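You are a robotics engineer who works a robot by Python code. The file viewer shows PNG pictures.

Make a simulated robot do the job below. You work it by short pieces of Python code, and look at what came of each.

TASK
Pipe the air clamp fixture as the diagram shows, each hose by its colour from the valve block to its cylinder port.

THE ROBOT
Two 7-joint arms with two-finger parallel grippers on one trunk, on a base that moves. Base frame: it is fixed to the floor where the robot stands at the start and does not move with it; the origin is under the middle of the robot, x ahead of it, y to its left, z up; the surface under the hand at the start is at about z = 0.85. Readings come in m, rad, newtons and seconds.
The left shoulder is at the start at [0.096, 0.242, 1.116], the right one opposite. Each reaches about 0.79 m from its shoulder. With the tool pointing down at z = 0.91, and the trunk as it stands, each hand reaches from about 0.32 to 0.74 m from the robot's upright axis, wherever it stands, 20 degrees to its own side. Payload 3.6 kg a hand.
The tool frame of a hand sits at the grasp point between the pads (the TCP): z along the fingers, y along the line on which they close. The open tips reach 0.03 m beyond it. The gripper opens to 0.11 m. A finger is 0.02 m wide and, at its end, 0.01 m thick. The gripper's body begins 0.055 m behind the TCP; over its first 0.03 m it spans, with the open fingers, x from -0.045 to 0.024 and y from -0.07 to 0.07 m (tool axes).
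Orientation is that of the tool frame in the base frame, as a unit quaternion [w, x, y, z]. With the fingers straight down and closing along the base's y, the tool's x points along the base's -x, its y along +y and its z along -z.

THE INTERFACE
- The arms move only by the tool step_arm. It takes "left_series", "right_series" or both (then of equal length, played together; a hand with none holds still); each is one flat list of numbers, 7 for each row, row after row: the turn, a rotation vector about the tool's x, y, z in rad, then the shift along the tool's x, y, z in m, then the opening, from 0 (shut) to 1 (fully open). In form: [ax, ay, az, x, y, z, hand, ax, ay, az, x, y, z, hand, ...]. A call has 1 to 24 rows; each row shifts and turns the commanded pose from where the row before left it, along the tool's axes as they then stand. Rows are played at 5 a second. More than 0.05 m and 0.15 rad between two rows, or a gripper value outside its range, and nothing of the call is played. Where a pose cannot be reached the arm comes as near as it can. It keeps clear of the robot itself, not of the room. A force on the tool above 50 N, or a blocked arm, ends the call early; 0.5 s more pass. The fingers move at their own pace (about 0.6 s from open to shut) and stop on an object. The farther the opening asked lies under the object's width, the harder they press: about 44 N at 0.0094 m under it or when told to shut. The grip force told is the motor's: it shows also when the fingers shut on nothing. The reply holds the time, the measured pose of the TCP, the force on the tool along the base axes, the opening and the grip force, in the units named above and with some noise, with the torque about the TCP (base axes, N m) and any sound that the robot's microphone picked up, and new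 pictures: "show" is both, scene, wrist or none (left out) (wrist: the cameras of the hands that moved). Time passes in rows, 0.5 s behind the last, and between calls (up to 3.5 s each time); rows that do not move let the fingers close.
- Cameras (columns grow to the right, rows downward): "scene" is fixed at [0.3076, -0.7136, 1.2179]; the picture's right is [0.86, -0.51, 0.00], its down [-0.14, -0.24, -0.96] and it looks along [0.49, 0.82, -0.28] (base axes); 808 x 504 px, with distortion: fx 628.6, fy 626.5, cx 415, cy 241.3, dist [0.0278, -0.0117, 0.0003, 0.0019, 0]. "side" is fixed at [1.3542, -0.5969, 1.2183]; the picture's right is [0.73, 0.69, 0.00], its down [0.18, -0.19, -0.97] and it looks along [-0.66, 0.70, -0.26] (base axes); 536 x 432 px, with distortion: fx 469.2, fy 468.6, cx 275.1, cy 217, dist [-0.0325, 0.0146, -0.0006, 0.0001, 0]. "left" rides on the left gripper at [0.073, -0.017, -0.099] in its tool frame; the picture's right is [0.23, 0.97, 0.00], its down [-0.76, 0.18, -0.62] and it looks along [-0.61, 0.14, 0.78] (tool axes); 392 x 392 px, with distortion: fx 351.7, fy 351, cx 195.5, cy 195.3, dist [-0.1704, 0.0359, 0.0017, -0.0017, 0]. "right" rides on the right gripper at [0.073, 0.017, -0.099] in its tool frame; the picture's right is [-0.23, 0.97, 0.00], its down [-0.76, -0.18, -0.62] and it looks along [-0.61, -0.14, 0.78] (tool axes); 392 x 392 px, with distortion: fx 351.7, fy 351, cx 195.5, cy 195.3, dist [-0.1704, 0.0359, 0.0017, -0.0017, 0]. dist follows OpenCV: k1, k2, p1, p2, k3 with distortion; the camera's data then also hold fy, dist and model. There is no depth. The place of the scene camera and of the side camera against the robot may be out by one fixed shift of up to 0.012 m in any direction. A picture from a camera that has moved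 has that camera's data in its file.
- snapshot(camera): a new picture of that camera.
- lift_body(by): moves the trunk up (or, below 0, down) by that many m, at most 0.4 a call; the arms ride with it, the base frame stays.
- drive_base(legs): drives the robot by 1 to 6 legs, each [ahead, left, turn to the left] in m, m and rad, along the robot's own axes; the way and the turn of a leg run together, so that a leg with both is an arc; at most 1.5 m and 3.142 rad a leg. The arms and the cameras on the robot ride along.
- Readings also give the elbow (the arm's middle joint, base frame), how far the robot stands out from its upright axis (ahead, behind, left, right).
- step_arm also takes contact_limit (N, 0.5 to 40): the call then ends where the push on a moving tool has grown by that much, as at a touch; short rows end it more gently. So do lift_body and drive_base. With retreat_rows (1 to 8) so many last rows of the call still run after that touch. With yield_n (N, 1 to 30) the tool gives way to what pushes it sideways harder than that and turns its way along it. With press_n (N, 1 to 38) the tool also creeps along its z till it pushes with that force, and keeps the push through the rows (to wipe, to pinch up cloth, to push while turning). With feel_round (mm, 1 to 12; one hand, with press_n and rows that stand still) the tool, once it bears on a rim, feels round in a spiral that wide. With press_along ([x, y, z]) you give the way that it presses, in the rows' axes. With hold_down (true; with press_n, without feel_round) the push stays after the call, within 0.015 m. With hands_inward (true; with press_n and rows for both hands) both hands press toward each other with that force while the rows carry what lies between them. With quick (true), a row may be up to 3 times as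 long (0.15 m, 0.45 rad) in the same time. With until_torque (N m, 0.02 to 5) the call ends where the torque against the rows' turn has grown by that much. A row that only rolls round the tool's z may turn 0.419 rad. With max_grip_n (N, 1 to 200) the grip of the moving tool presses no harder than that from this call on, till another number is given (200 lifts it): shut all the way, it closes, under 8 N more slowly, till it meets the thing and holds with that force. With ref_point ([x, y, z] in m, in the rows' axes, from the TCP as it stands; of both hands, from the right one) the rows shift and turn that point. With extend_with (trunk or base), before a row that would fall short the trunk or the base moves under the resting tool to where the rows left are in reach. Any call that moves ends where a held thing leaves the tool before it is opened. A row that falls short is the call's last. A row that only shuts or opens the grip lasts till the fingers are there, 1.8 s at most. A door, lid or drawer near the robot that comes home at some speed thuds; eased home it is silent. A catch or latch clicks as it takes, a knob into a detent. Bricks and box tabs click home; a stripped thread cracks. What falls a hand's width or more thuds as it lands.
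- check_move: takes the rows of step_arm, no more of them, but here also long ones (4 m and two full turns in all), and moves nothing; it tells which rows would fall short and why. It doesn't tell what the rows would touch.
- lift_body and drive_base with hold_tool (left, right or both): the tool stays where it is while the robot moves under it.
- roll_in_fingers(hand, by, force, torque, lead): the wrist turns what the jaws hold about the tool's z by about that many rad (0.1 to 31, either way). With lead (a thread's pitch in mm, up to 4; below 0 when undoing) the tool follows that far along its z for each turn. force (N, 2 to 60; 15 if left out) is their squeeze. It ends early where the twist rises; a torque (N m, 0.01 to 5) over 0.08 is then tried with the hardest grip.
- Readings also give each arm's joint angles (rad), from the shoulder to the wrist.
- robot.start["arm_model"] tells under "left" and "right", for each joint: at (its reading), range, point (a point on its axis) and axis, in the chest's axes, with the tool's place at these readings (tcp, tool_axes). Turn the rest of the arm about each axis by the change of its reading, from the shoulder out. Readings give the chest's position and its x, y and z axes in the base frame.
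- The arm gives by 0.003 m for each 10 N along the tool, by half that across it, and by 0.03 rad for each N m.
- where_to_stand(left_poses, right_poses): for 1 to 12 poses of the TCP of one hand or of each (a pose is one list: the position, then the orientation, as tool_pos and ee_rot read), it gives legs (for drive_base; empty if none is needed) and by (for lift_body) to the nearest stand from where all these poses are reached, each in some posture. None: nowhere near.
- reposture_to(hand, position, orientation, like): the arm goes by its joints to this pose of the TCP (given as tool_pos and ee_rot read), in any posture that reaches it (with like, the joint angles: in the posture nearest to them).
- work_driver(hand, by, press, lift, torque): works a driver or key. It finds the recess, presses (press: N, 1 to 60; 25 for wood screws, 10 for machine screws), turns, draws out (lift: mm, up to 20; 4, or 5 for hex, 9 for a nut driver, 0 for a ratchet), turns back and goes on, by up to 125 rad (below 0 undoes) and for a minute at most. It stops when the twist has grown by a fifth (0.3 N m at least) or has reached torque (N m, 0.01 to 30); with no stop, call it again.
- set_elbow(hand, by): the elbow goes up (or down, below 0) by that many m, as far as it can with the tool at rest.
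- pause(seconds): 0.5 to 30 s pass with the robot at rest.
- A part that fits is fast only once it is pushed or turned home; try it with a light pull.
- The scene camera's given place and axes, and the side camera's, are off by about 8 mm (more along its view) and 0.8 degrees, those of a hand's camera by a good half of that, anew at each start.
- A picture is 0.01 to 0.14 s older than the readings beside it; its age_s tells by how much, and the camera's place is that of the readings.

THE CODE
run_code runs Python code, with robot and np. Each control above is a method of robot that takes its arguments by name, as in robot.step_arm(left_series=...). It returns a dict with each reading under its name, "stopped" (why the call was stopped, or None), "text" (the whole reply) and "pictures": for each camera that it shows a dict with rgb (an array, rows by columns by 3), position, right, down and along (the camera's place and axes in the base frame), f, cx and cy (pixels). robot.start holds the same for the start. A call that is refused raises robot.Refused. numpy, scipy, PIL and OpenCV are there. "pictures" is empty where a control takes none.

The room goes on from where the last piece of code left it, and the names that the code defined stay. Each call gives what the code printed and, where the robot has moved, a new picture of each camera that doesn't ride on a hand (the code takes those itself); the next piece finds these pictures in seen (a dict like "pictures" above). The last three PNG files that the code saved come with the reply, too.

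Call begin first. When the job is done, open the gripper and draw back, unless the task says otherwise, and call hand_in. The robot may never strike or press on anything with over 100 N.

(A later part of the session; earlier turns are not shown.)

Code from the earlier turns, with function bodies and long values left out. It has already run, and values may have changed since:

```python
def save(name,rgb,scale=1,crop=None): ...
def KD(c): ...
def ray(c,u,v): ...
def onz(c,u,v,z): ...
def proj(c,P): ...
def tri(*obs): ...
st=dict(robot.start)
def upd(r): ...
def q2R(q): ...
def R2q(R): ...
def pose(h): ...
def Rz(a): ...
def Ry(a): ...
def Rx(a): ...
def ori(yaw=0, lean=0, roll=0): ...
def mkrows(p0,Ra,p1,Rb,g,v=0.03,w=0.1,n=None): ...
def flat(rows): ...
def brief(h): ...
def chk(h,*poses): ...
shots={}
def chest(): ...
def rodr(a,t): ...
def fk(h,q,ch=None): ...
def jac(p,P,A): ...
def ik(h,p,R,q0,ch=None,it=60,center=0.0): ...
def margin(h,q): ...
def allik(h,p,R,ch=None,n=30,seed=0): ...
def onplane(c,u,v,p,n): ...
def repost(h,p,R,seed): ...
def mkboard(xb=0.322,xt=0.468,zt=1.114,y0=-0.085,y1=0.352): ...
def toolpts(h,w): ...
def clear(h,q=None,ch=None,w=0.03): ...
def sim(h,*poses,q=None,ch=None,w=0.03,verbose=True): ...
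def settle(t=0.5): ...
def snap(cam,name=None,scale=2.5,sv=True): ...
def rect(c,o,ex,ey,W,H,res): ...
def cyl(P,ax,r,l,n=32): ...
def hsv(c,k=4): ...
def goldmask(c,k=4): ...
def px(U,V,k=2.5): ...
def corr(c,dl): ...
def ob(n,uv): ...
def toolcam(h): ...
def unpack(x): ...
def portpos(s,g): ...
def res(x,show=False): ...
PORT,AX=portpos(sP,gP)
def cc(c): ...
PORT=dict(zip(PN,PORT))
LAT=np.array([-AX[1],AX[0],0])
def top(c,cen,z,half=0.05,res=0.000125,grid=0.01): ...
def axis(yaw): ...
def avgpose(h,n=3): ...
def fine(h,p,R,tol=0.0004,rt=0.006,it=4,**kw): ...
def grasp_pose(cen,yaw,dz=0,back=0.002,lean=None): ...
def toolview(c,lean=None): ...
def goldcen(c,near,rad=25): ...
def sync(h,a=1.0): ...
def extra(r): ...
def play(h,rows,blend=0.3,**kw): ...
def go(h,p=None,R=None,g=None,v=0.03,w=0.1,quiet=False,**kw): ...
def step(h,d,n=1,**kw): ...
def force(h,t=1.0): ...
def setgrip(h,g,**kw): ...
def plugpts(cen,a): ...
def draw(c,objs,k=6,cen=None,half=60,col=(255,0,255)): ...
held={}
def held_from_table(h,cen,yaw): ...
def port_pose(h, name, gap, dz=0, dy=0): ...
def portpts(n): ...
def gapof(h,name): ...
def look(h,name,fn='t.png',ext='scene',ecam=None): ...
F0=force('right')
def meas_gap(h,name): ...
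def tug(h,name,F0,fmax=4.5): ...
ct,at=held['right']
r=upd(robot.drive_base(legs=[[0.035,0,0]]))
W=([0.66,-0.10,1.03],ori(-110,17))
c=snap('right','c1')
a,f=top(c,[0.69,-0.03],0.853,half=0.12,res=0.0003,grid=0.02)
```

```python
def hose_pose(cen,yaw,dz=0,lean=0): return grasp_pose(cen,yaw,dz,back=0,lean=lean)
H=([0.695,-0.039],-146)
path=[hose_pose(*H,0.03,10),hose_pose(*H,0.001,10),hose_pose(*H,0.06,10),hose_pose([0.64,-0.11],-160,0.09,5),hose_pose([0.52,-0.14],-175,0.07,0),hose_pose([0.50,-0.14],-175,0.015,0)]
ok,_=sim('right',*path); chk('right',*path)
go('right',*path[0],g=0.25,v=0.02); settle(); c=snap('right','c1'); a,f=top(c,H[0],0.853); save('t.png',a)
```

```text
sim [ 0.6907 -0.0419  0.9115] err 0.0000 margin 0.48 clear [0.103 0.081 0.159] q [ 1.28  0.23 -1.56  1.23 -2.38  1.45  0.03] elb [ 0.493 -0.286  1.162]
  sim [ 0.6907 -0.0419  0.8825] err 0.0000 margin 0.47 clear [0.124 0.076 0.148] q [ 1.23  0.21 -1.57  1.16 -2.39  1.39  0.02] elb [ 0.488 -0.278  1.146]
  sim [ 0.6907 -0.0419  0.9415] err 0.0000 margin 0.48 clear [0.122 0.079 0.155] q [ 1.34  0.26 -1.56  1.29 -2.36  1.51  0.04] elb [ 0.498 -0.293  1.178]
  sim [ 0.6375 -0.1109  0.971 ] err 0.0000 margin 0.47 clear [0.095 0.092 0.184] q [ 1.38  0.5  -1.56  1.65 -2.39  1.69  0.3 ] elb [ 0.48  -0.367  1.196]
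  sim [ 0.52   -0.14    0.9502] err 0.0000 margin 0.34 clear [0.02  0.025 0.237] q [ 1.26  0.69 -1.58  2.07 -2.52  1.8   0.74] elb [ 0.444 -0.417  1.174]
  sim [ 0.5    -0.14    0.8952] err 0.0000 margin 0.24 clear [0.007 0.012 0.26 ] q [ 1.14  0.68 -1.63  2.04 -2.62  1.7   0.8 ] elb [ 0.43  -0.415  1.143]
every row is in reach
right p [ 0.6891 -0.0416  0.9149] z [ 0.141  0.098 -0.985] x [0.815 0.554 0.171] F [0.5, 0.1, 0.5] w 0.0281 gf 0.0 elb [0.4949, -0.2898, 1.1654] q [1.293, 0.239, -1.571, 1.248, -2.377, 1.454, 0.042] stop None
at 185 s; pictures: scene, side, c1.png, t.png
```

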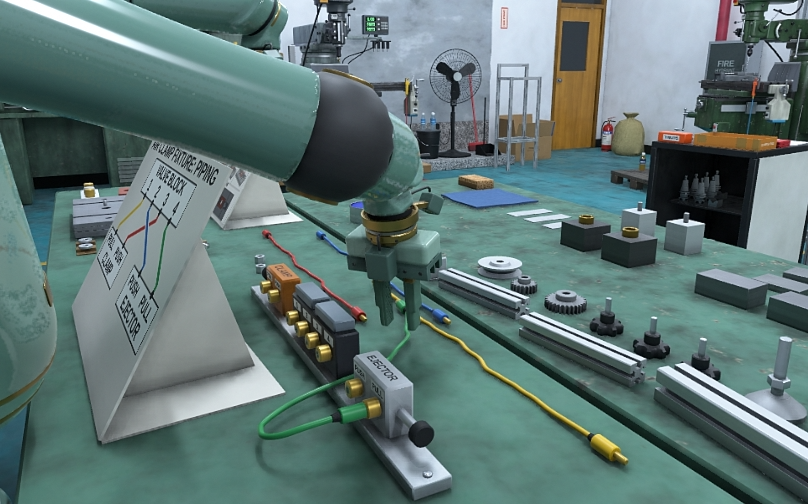

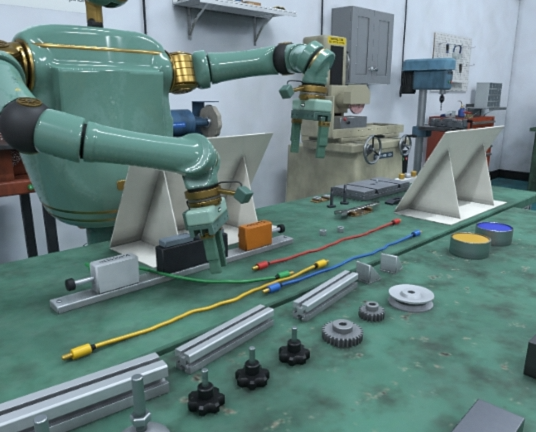

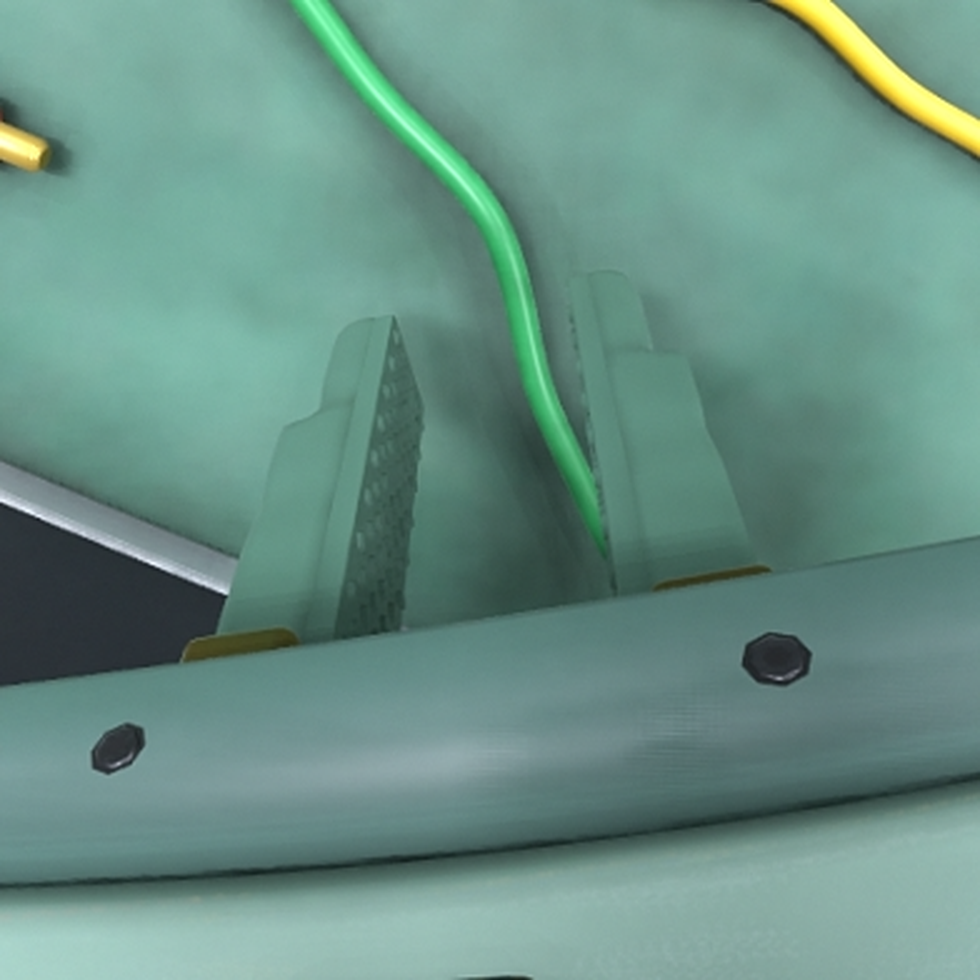

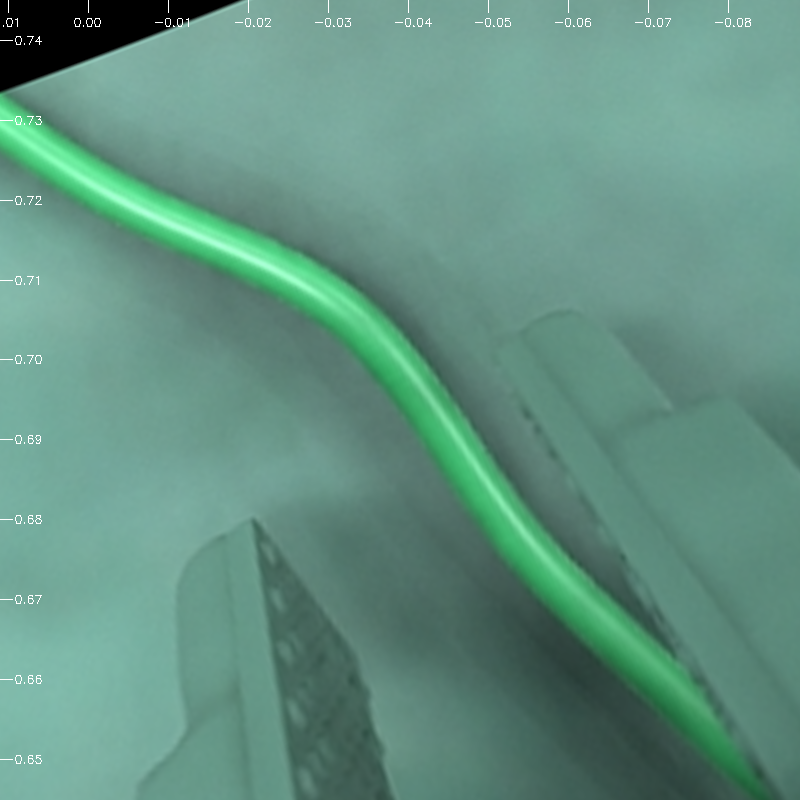

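```python
def tipat(t,R): return np.array(t,float)-0.03*R[:,2],R
def touch(h,p,R):
    go(h,np.array(p)+[0,0,0.004],R,v=0.004,quiet=True); r=go(h,np.array(p)-[0,0,0.004],R,v=0.0006,contact_limit=3,quiet=True)
    print('touch dz',((pose(h)[0]-p)*1000).round(1)); step(h,[0,0,0.0006]); return r
H=([0.695,-0.042],-147)
path=[tipat([0.69,-0.05,0.90],ori(-147,0)),tipat([0.63,-0.115,0.945],Rx(10)@ori(-160,0)),tipat([0.52,-0.135,0.92],Rx(18)@ori(-175,0)),tipat([0.50,-0.135,0.868],Rx(18)@ori(-175,0))]
ok,_=sim('right',hose_pose(*H),*path); assert ok
touch('right',*hose_pose(*H)); setgrip('right',0.0,max_grip_n=12); settle(1.0); print(st['right_gripper_width'])
for w in path[:2]: go('right',*w,v=0.008,w=0.05)
settle(); snap('right','c1')
```

```text
sim [ 0.695  -0.042   0.8802] err 0.0001 margin 0.46 clear [0.138 0.067 0.107] q [ 1.28  0.06 -1.62  0.88 -2.27  1.53 -0.16] elb [ 0.495 -0.232  1.158]
  sim [ 0.69 -0.05  0.93] err 0.0000 margin 0.50 clear [0.148 0.076 0.121] q [ 1.37  0.16 -1.62  1.08 -2.27  1.63 -0.11] elb [ 0.504 -0.262  1.185]
  sim [ 0.63   -0.1202  0.9745] err 0.0000 margin 0.59 clear [0.105 0.099 0.167] q [ 1.32  0.59 -1.47  1.65 -2.25  1.63  0.22] elb [ 0.466 -0.39   1.187]
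  sim [ 0.52   -0.1443  0.9485] err 0.0000 margin 0.41 clear [0.044 0.077 0.255] q [ 1.06  0.87 -1.37  2.1  -2.33  1.47  0.67] elb [ 0.392 -0.462  1.153]
  sim [ 0.5    -0.1443  0.8965] err 0.0000 margin 0.42 clear [0.046 0.073 0.287] q [ 0.94  0.86 -1.42  2.07 -2.42  1.36  0.71] elb [ 0.377 -0.46   1.13 ]
STOPPED stopped in row 8 (right hand): the force on the tool changed by as much as was asked; the commanded pose now lies on the row's line, as far along as the tool got
touch dz [-0.6 -0.6  0.2]
grip right 0.0055 8.5
0.0055
right p [ 0.6907 -0.0496  0.929 ] z [-0.002 -0.001 -1.   ] x [ 0.84   0.543 -0.002] F [-0.2, -0.4, -0.8] w 0.0055 gf 8.6 elb [0.5036, -0.2624, 1.1885] q [1.374, 0.154, -1.621, 1.073, -2.258, 1.628, -0.112] stop None
right p [ 0.6294 -0.1219  0.9752] z [ 0.003  0.177 -0.984] x [0.94  0.336 0.063] F [0.0, -0.3, 0.4] w 0.0055 gf 8.9 elb [0.4674, -0.3931, 1.1909] q [1.33, 0.595, -1.48, 1.662, -2.239, 1.613, 0.222] stop None
at 199 s; pictures: scene, side, c1.png
```

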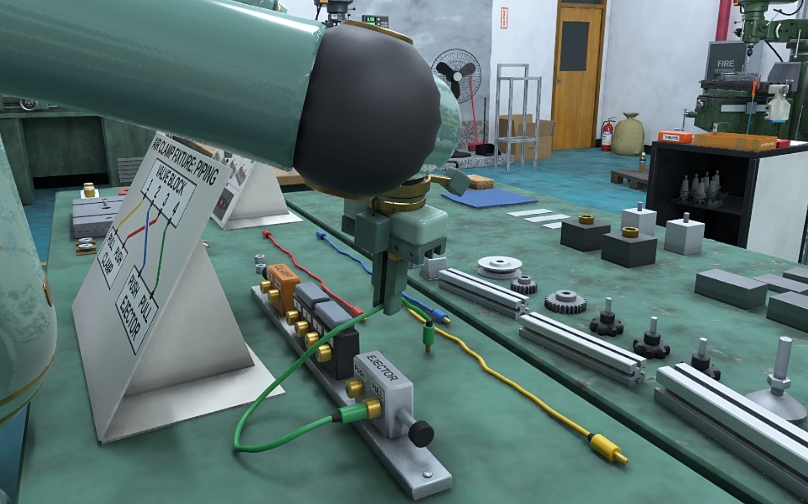

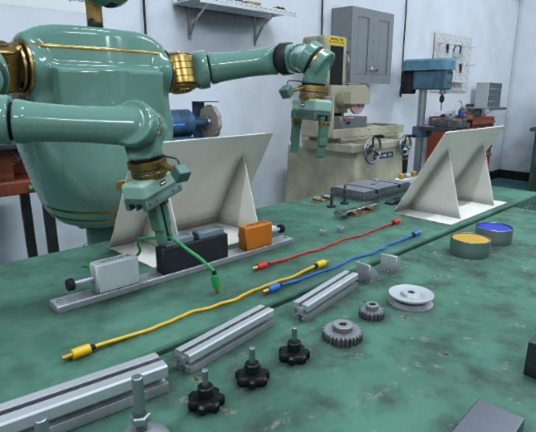

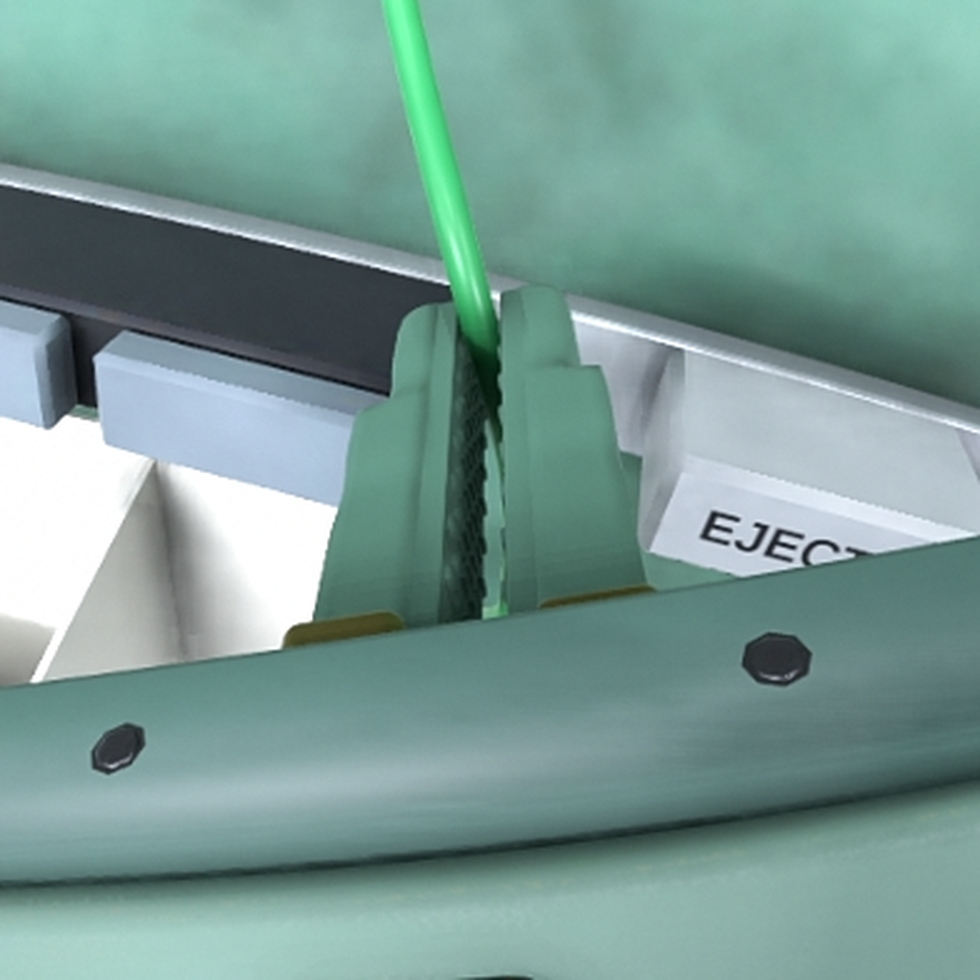

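```python
path=[tipat([0.58,-0.13,0.915],Rx(15)@ori(-172,0)),tipat([0.535,-0.132,0.89],Rx(18)@ori(-178,0)),tipat([0.52,-0.132,0.872],Rx(18)@ori(-178,0))]
# the gap is 53 mm wide: cross it with the fingertips above the blocks' reach, then go down in front
path=[tipat([0.58,-0.13,0.935],Rx(10)@ori(-172,0)),tipat([0.525,-0.132,0.915],Rx(15)@ori(-178,0)),tipat([0.515,-0.132,0.872],Rx(15)@ori(-178,0))]
ok,_=sim('right',*path); assert ok
for w in path:
    r=go('right',*w,v=0.005,w=0.04,contact_limit=5)
    if r['stopped']: break
settle(); snap('right','c1')
```

```text
sim [ 0.58   -0.1352  0.9645] err 0.0000 margin 0.54 clear [0.073 0.085 0.255] q [ 1.25  0.7  -1.46  1.87 -2.32  1.63  0.53] elb [ 0.442 -0.421  1.176]
  sim [ 0.525  -0.1398  0.944 ] err 0.0000 margin 0.44 clear [0.044 0.066 0.272] q [ 1.1   0.82 -1.42  2.07 -2.37  1.52  0.74] elb [ 0.405 -0.451  1.154]
  sim [ 0.515  -0.1398  0.901 ] err 0.0000 margin 0.43 clear [0.048 0.062 0.281] q [ 1.01  0.81 -1.45  2.02 -2.44  1.43  0.76] elb [ 0.395 -0.448  1.133]
right p [ 0.5804 -0.1351  0.9639] z [-0.003  0.18  -0.984] x [0.989 0.146 0.023] F [0.3, 0.5, -0.4] w 0.0055 gf 8.7 elb [0.4403, -0.4224, 1.1782] q [1.248, 0.703, -1.459, 1.873, -2.314, 1.618, 0.518] stop None
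right p [ 0.5254 -0.1404  0.9431] z [ 0.002  0.262 -0.965] x [0.999 0.041 0.013] F [0.4, -0.7, -0.2] w 0.0055 gf 8.5 elb [0.4009, -0.4547, 1.1526] q [1.096, 0.827, -1.417, 2.075, -2.374, 1.511, 0.733] stop None
right p [ 0.5174 -0.1403  0.9011] z [ 0.002  0.262 -0.965] x [0.999 0.041 0.013] F [-0.6, -0.1, -0.5] w 0.0055 gf 8.3 elb [0.3933, -0.4477, 1.1325] q [1.005, 0.812, -1.447, 2.028, -2.436, 1.426, 0.749] stop None
at 207 s; pictures: scene, side, c1.png
```

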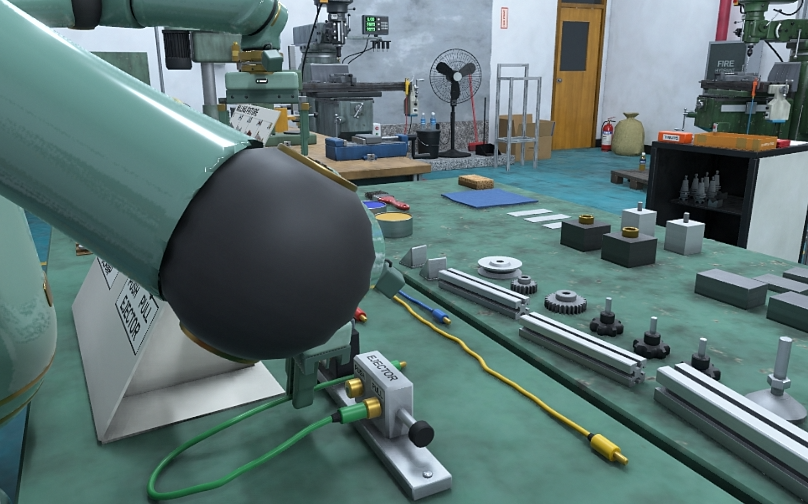

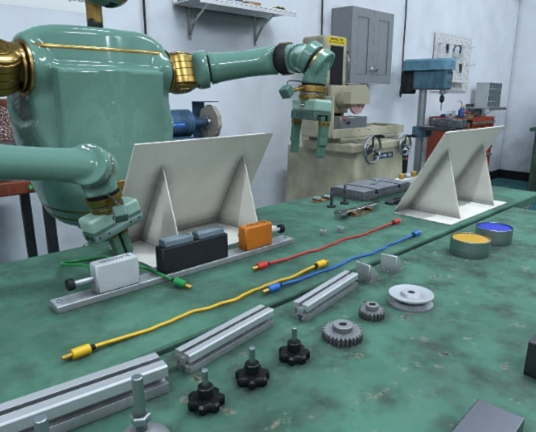

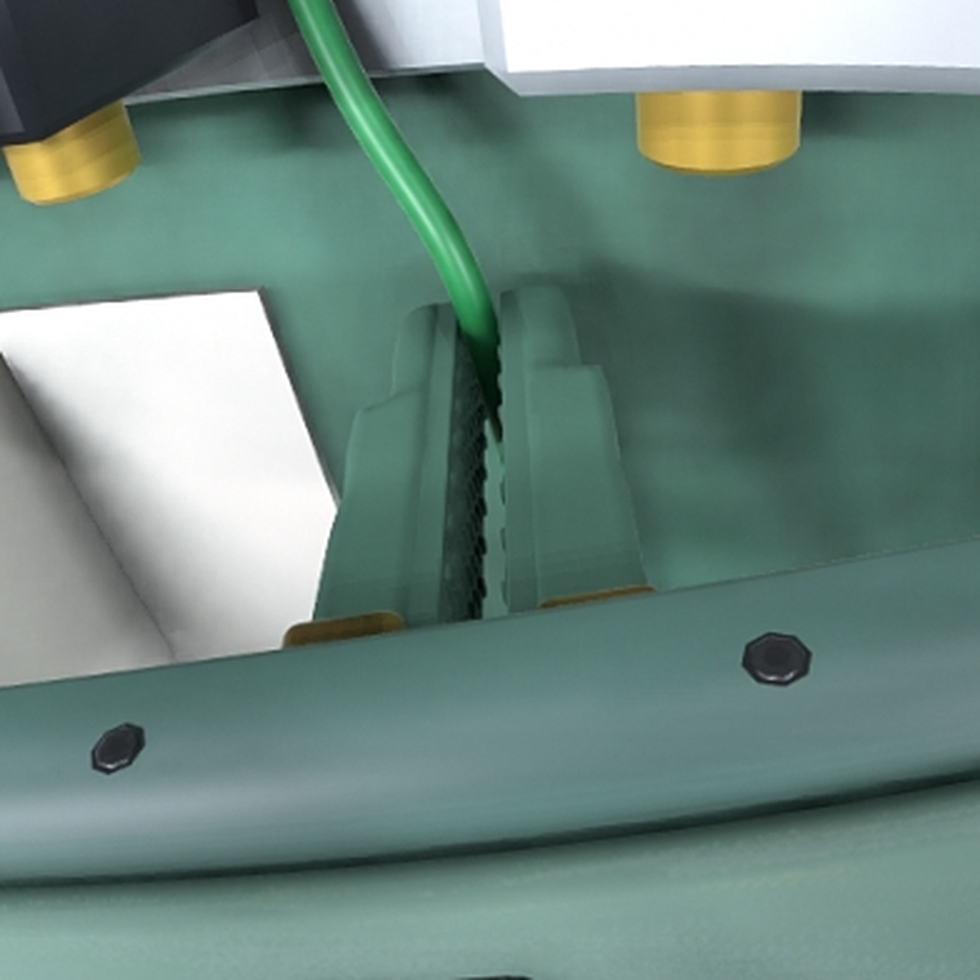

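```python
step('right',[0,0,-0.006],3); setgrip('right',0.2,max_grip_n=200)
W=[tipat([0.52,-0.135,0.96],Rx(15)@ori(-178,0)),([0.6,-0.2,1.02],ori(-120,10)),([0.64,-0.13,0.99],ori(-10,17))]
ok,_=sim('right',*W); assert ok
for w in W: go('right',*w,v=0.02)
setgrip('right',0.5); c=snap('right','c1'); a,f=top(c,[0.64,-0.11],0.8575); save('t.png',a)
```

```text
grip right 0.0215 0.1
  sim [ 0.52   -0.1428  0.989 ] err 0.0000 margin 0.36 clear [0.028 0.063 0.283] q [ 1.18  0.85 -1.37  2.16 -2.32  1.61  0.74] elb [ 0.408 -0.459  1.174]
  sim [ 0.6  -0.2   1.02] err 0.0002 margin 0.38 clear [0.034 0.087 0.287] q [ 1.46  0.88 -1.55  1.95 -2.2   1.58 -0.45] elb [ 0.42  -0.466  1.232]
  sim [ 0.64 -0.13  0.99] err 0.0000 margin 0.35 clear [0.101 0.153 0.229] q [ 1.6   0.4  -1.82  1.31 -1.82  1.74 -2.65] elb [ 0.5   -0.34   1.249]
right p [ 0.5201 -0.1418  0.9887] z [-0.004  0.258 -0.966] x [1.    0.03  0.004] F [0.2, -1.1, -0.3] w 0.0215 gf 0.2 elb [0.4116, -0.4574, 1.1748] q [1.173, 0.85, -1.368, 2.152, -2.321, 1.62, 0.74] stop None
right p [ 0.6008 -0.2014  1.0194] z [ 0.084  0.145 -0.986] x [0.493 0.854 0.168] F [-0.8, -0.1, 0.3] w 0.0215 gf 0.0 elb [0.423, -0.4649, 1.2286] q [1.456, 0.887, -1.539, 1.948, -2.21, 1.592, -0.454] stop None
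right p [ 0.6397 -0.1293  0.9908] z [-0.289  0.052 -0.956] x [-0.941  0.17   0.294] F [0.5, -0.2, -0.1] w 0.0215 gf 0.1 elb [0.5002, -0.3405, 1.2498] q [1.593, 0.408, -1.817, 1.314, -1.824, 1.738, -2.641] stop None
grip right 0.0547 0.1
at 219 s; pictures: scene, side, c1.png, t.png
```

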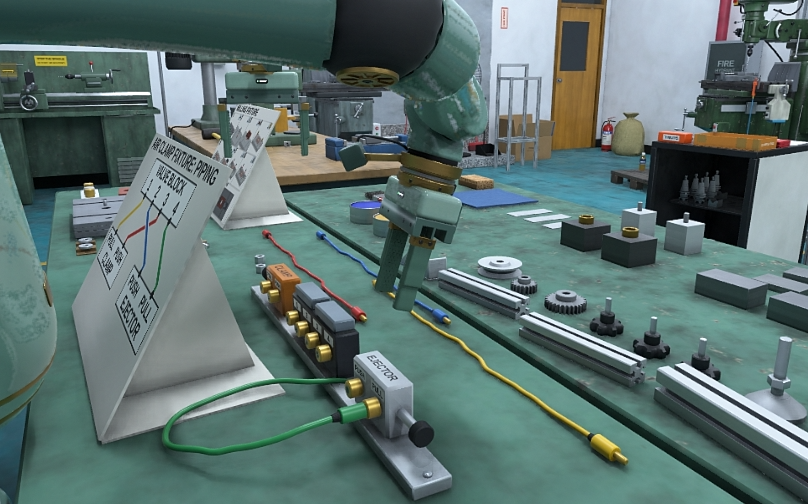

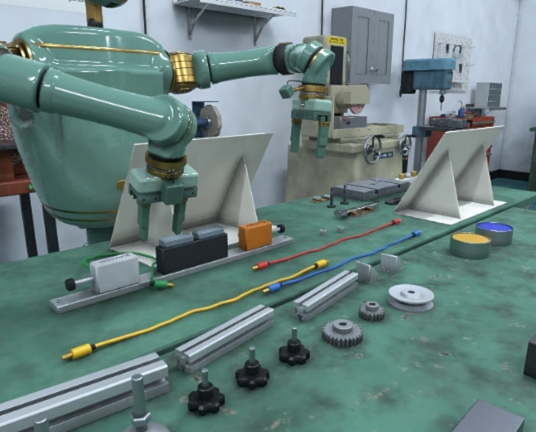

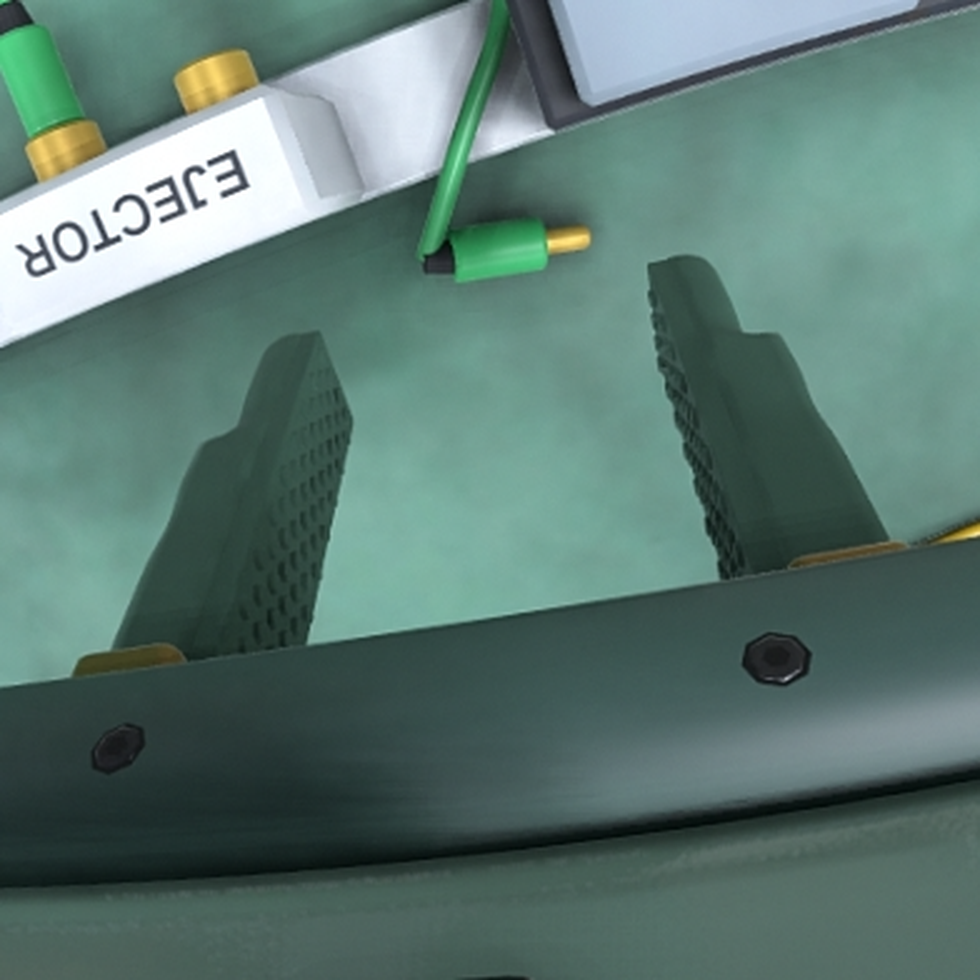

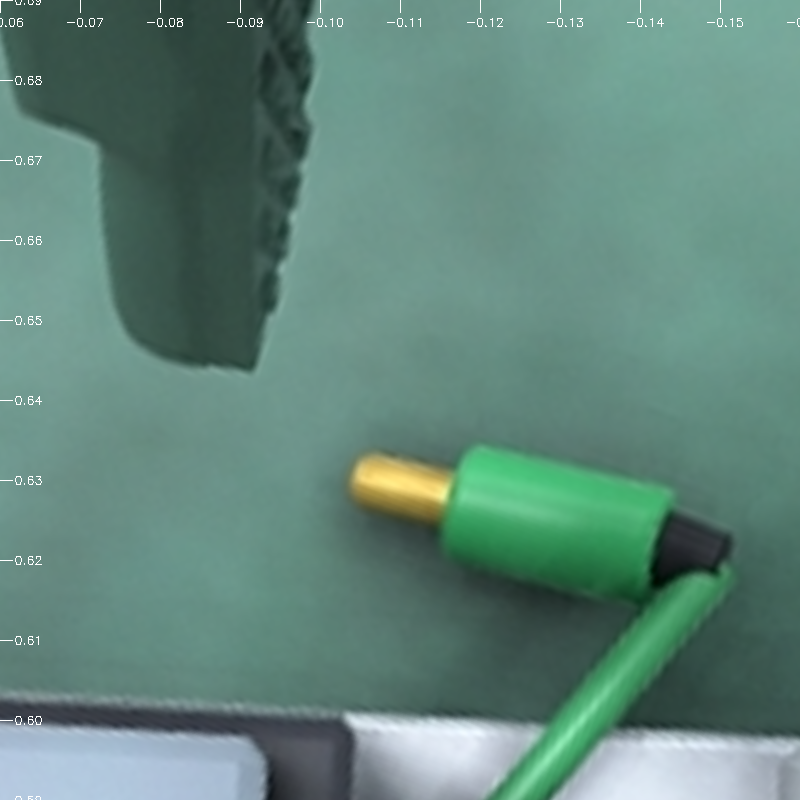

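```python
def box(x0,x1,s0,s1,z0,z1):
    o=PORT['2']; return np.array([o+AX*a+LAT*b+[0,0,z-o[2]] for a in(x0,x1) for b in(s0,s1) for z in(z0,z1)])
def T(*o): return tri(*[(cc(shots[n]),*(px(U,V) if n not in('S','D') else (U,V))) for n,U,V in o])
print('ejector E',T(('v1',668,481),('v3',795,154),('v0',784,527)))
print('ejector R',T(('v1',434,571),('v3',779,416),('v5',479,250)))
print('cap corner',T(('v2',343,588),('v4',812,163),('c1',592,105)))
print('clamp C',T(('w1',525,574),('w3',371,566),('w4',369,410)))
c=shots['c1']; print(np.round([onz(cc(c),*px(590,237),.8575),onz(cc(c),*px(455,254),.8575)],4))
objs=[box(.013,.04,-.103,.063,.862,.922),box(.016,.037,-.098,-.023,.922,.934),box(.013,.041,-.236,-.154,.862,.922),box(.013,.041,.113,.195,.862,.922)]
save('t.png',np.hstack([draw(cc(shots['S']),objs,k=4,half=100),draw(cc(shots['D']),objs,k=4,half=100)]))
```

```text
ejector E (array([ 0.586 , -0.1671,  0.9121]), array([0.0045, 0.0039, 0.0008]))
ejector R (array([ 0.5765, -0.2233,  0.93  ]), array([0.0022, 0.0022, 0.0013]))
cap corner (array([ 0.5994, -0.0952,  0.9296]), array([0.0008, 0.0007, 0.0001]))
clamp C (array([0.6034, 0.181 , 0.9221]), array([0.0008, 0.0008, 0.0009]))
[[ 0.6309 -0.1041  0.8575]
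 [ 0.6213 -0.1412  0.8575]]
at 219 s; pictures: t.png
```

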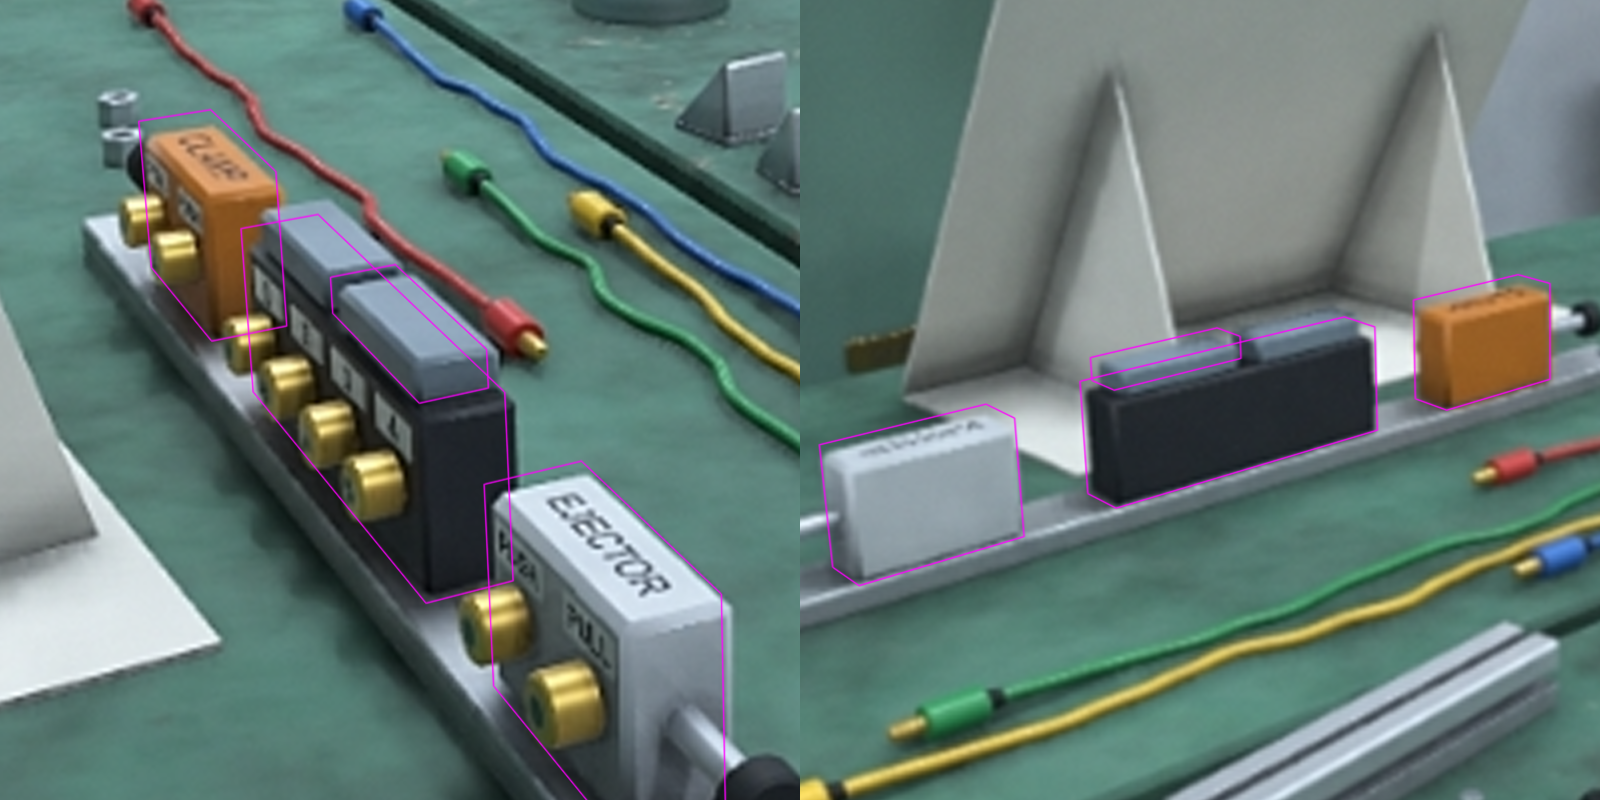

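```python
BOX=[(.013,.043,-.103,.063,.862,.921),(.016,.040,-.098,.058,.921,.933),(.013,.043,-.236,-.154,.862,.922),(.013,.043,.113,.195,.862,.922),(.0,.04,-.312,.268,.85,.862),(.017,.039,-.295,-.236,.88,.903),(.017,.039,.195,.25,.88,.903)]
def gpts(w):
    o=[]
    for s in(-1,1):
        for z in np.arange(-.054,.0301,.004):
            t=0.01 if z>0.008 else (0.015 if z>-0.04 else 0.02); hw=0.01 if z>0.008 else (0.0115 if z>-0.04 else 0.014)
            for x in(-hw,0,hw):
                for y in(w/2,w/2+t/2,w/2+t): o.append([x,s*y,z])
    for y in np.arange(-.07,.0701,.005):
        for x in np.arange(-.024,.0241,.008): o.append([x,y,-.055])
        if abs(y)<0.03: o+=[[-.045,y,-.055],[-.035,y,-.055]]
    return np.array(o)
def fixclear(p,R,w=0.024):
    g=gpts(w); P=p+g@R.T; o=PORT['2']; Q=np.stack([(P-o)@AX,(P-o)@LAT,P[:,2]],1); best=(9,)
    for k,b in enumerate(BOX):
        lo=np.array(b[::2]);hi=np.array(b[1::2]); d=np.linalg.norm(np.maximum(0,np.maximum(lo-Q,Q-hi)),axis=1)
        if d.min()<best[0]: best=(round(float(d.min()),4),k,g[d.argmin()].round(3))
    return best
for L in(5,8,12): print(L,fixclear(*grasp_pose([0.6272,-0.119],-103,back=0,lean=L),0.021))
print('insert 4',fixclear(*port_pose('right','4',0)))
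GP=lambda dz:grasp_pose([0.6272,-0.119],-103,dz,back=0,lean=8)
W=[([0.65,-0.14,1.0],ori(-103,8)),GP(0.09)]; ok,_=sim('right',*W,GP(0)); assert ok
for w in W: go('right',*w,g=0.19,v=0.015)
go('right',*GP(0.025),v=0.004,contact_limit=3); settle()
c=snap('right','c1'); a,f=top(c,[0.627,-0.12],0.8575); save('t.png',a)
```

```text
5 (0.0026, 0, array([ 0.012, -0.026, -0.022]))
8 (0.0026, 0, array([ 0.012, -0.026, -0.002]))
12 (0.0026, 0, array([ 0.012, -0.026,  0.006]))
insert 4 (0.006, 1, array([-0.012, -0.012, -0.022]))
  sim [ 0.65 -0.14  1.  ] err 0.0000 margin 0.46 clear [0.104 0.146 0.231] q [ 1.49  0.6  -1.61  1.62 -2.13  1.57 -0.78] elb [ 0.473 -0.396  1.227]
  sim [ 0.6263 -0.1231  0.9713] err 0.0000 margin 0.67 clear [0.087 0.109 0.252] q [ 1.42  0.59 -1.62  1.69 -2.2   1.53 -0.68] elb [ 0.471 -0.392  1.209]
  sim [ 0.6263 -0.1231  0.8813] err 0.0000 margin 0.61 clear [0.095 0.101 0.232] q [ 1.25  0.53 -1.65  1.53 -2.26  1.36 -0.67] elb [ 0.464 -0.375  1.161]
right p [ 0.6508 -0.1386  1.0001] z [ 0.034  0.137 -0.99 ] x [0.224 0.964 0.141] F [0.2, 0.7, -0.9] w 0.0208 gf 0.0 elb [0.4744, -0.3931, 1.2271] q [1.492, 0.607, -1.618, 1.628, -2.126, 1.555, -0.775] stop None
right p [ 0.6268 -0.1233  0.9704] z [ 0.035  0.135 -0.99 ] x [0.22  0.965 0.14 ] F [0.3, 0.6, 0.3] w 0.0208 gf 0.1 elb [0.4713, -0.3928, 1.2081] q [1.417, 0.592, -1.614, 1.691, -2.204, 1.527, -0.679] stop None
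right p [ 0.6251 -0.1229  0.9059] z [ 0.033  0.138 -0.99 ] x [0.22  0.965 0.142] F [0.5, 0.7, -0.3] w 0.0208 gf 0.1 elb [0.4659, -0.3805, 1.174] q [1.295, 0.553, -1.644, 1.592, -2.251, 1.403, -0.668] stop None
at 227 s; pictures: scene, side, c1.png, t.png
```

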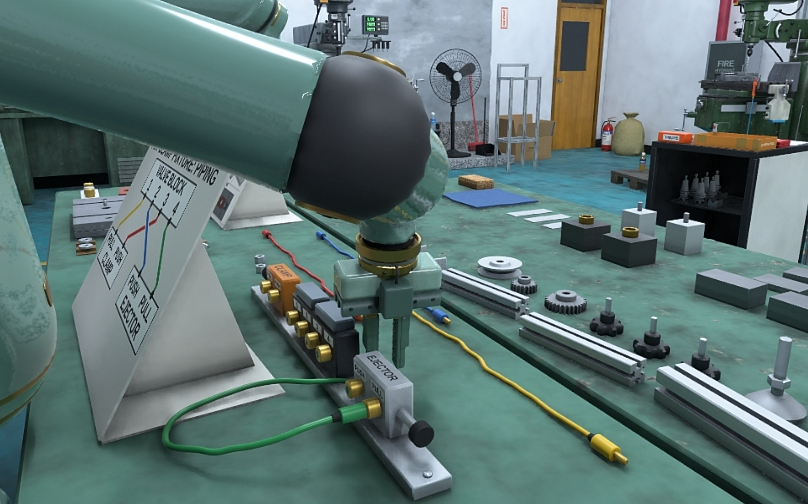

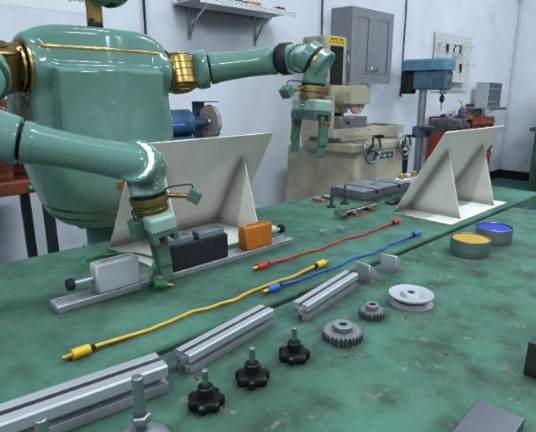

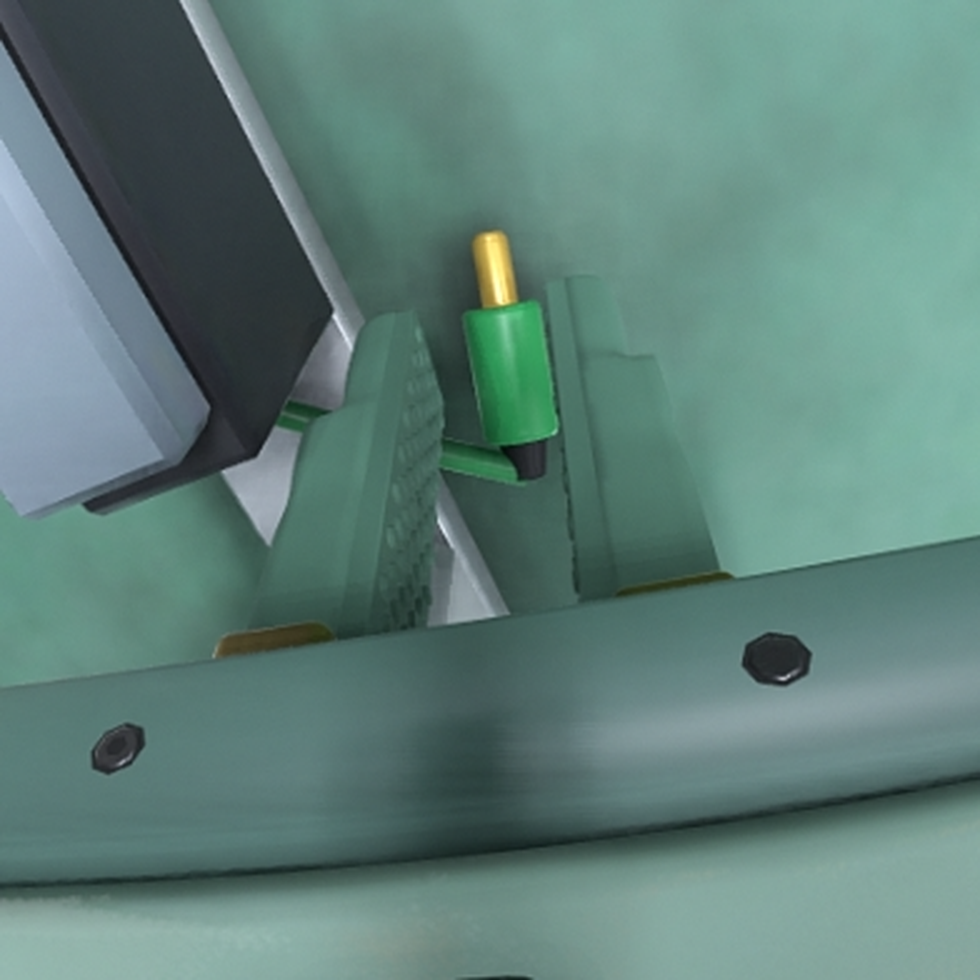

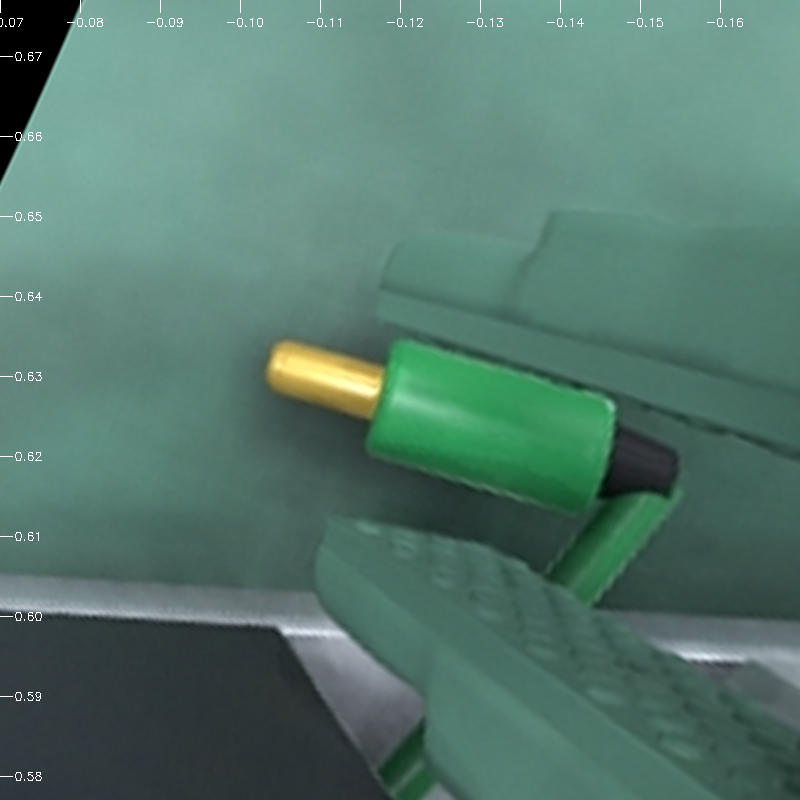

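```python
GP=lambda dz:grasp_pose([0.6275,-0.120],-104,dz,back=0,lean=8)
r=go('right',*GP(0.002),v=0.002,contact_limit=2.5); assert not r['stopped']
setgrip('right',0.0,max_grip_n=20); settle(1.0); print(st['right_gripper_width']); snap('right','c1')
if st['right_gripper_width']>0.011:
    GP2=lambda c,y,dz:grasp_pose(c,y,dz,back=0,lean=8)
    W=[GP2([0.66,-0.125],-110,0.012),GP2([0.70,-0.122],-175,0.012)]
    print([fixclear(*w,0.014) for w in W]); ok,_=sim('right',*W); assert ok
    for w in W: go('right',*w,v=0.004,w=0.06)
    settle(); snap('right','c2')
```

```text
right p [ 0.6269 -0.1228  0.8824] z [ 0.032  0.137 -0.99 ] x [0.238 0.961 0.14 ] F [0.0, 0.2, -0.6] w 0.0208 gf 0.1 elb [0.466, -0.3776, 1.1603] q [1.253, 0.534, -1.648, 1.539, -2.264, 1.361, -0.658] stop None
grip right 0.014 16.3
0.014
[(0.0165, 1, array([ 0.008, -0.07 , -0.055])), (0.043, 1, array([-0.045, -0.03 , -0.055]))]
  sim [ 0.6586 -0.1289  0.8933] err 0.0000 margin 0.62 clear [0.114 0.113 0.226] q [ 1.28  0.5  -1.62  1.42 -2.23  1.38 -0.66] elb [ 0.471 -0.366  1.165]
  sim [ 0.6958 -0.1224  0.8933] err 0.0002 margin 0.36 clear [0.127 0.115 0.195] q [ 1.21  0.38 -1.48  1.27 -2.5   1.53  0.4 ] elb [ 0.476 -0.33   1.146]
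right p [ 0.6585 -0.1273  0.8921] z [ 0.044  0.128 -0.991] x [0.335 0.932 0.136] F [0.2, 0.4, 0.2] w 0.014 gf 17.2 elb [0.4727, -0.3593, 1.1655] q [1.276, 0.492, -1.62, 1.412, -2.225, 1.382, -0.66] stop None
right p [ 0.6963 -0.1241  0.8934] z [ 0.139  0.01  -0.99 ] x [0.986 0.089 0.14 ] F [-0.4, 0.4, -0.6] w 0.0139 gf 17.3 elb [0.4772, -0.3309, 1.1494] q [1.216, 0.38, -1.492, 1.272, -2.491, 1.525, 0.405] stop None
at 240 s; pictures: scene, side, c1.png, c2.png
```

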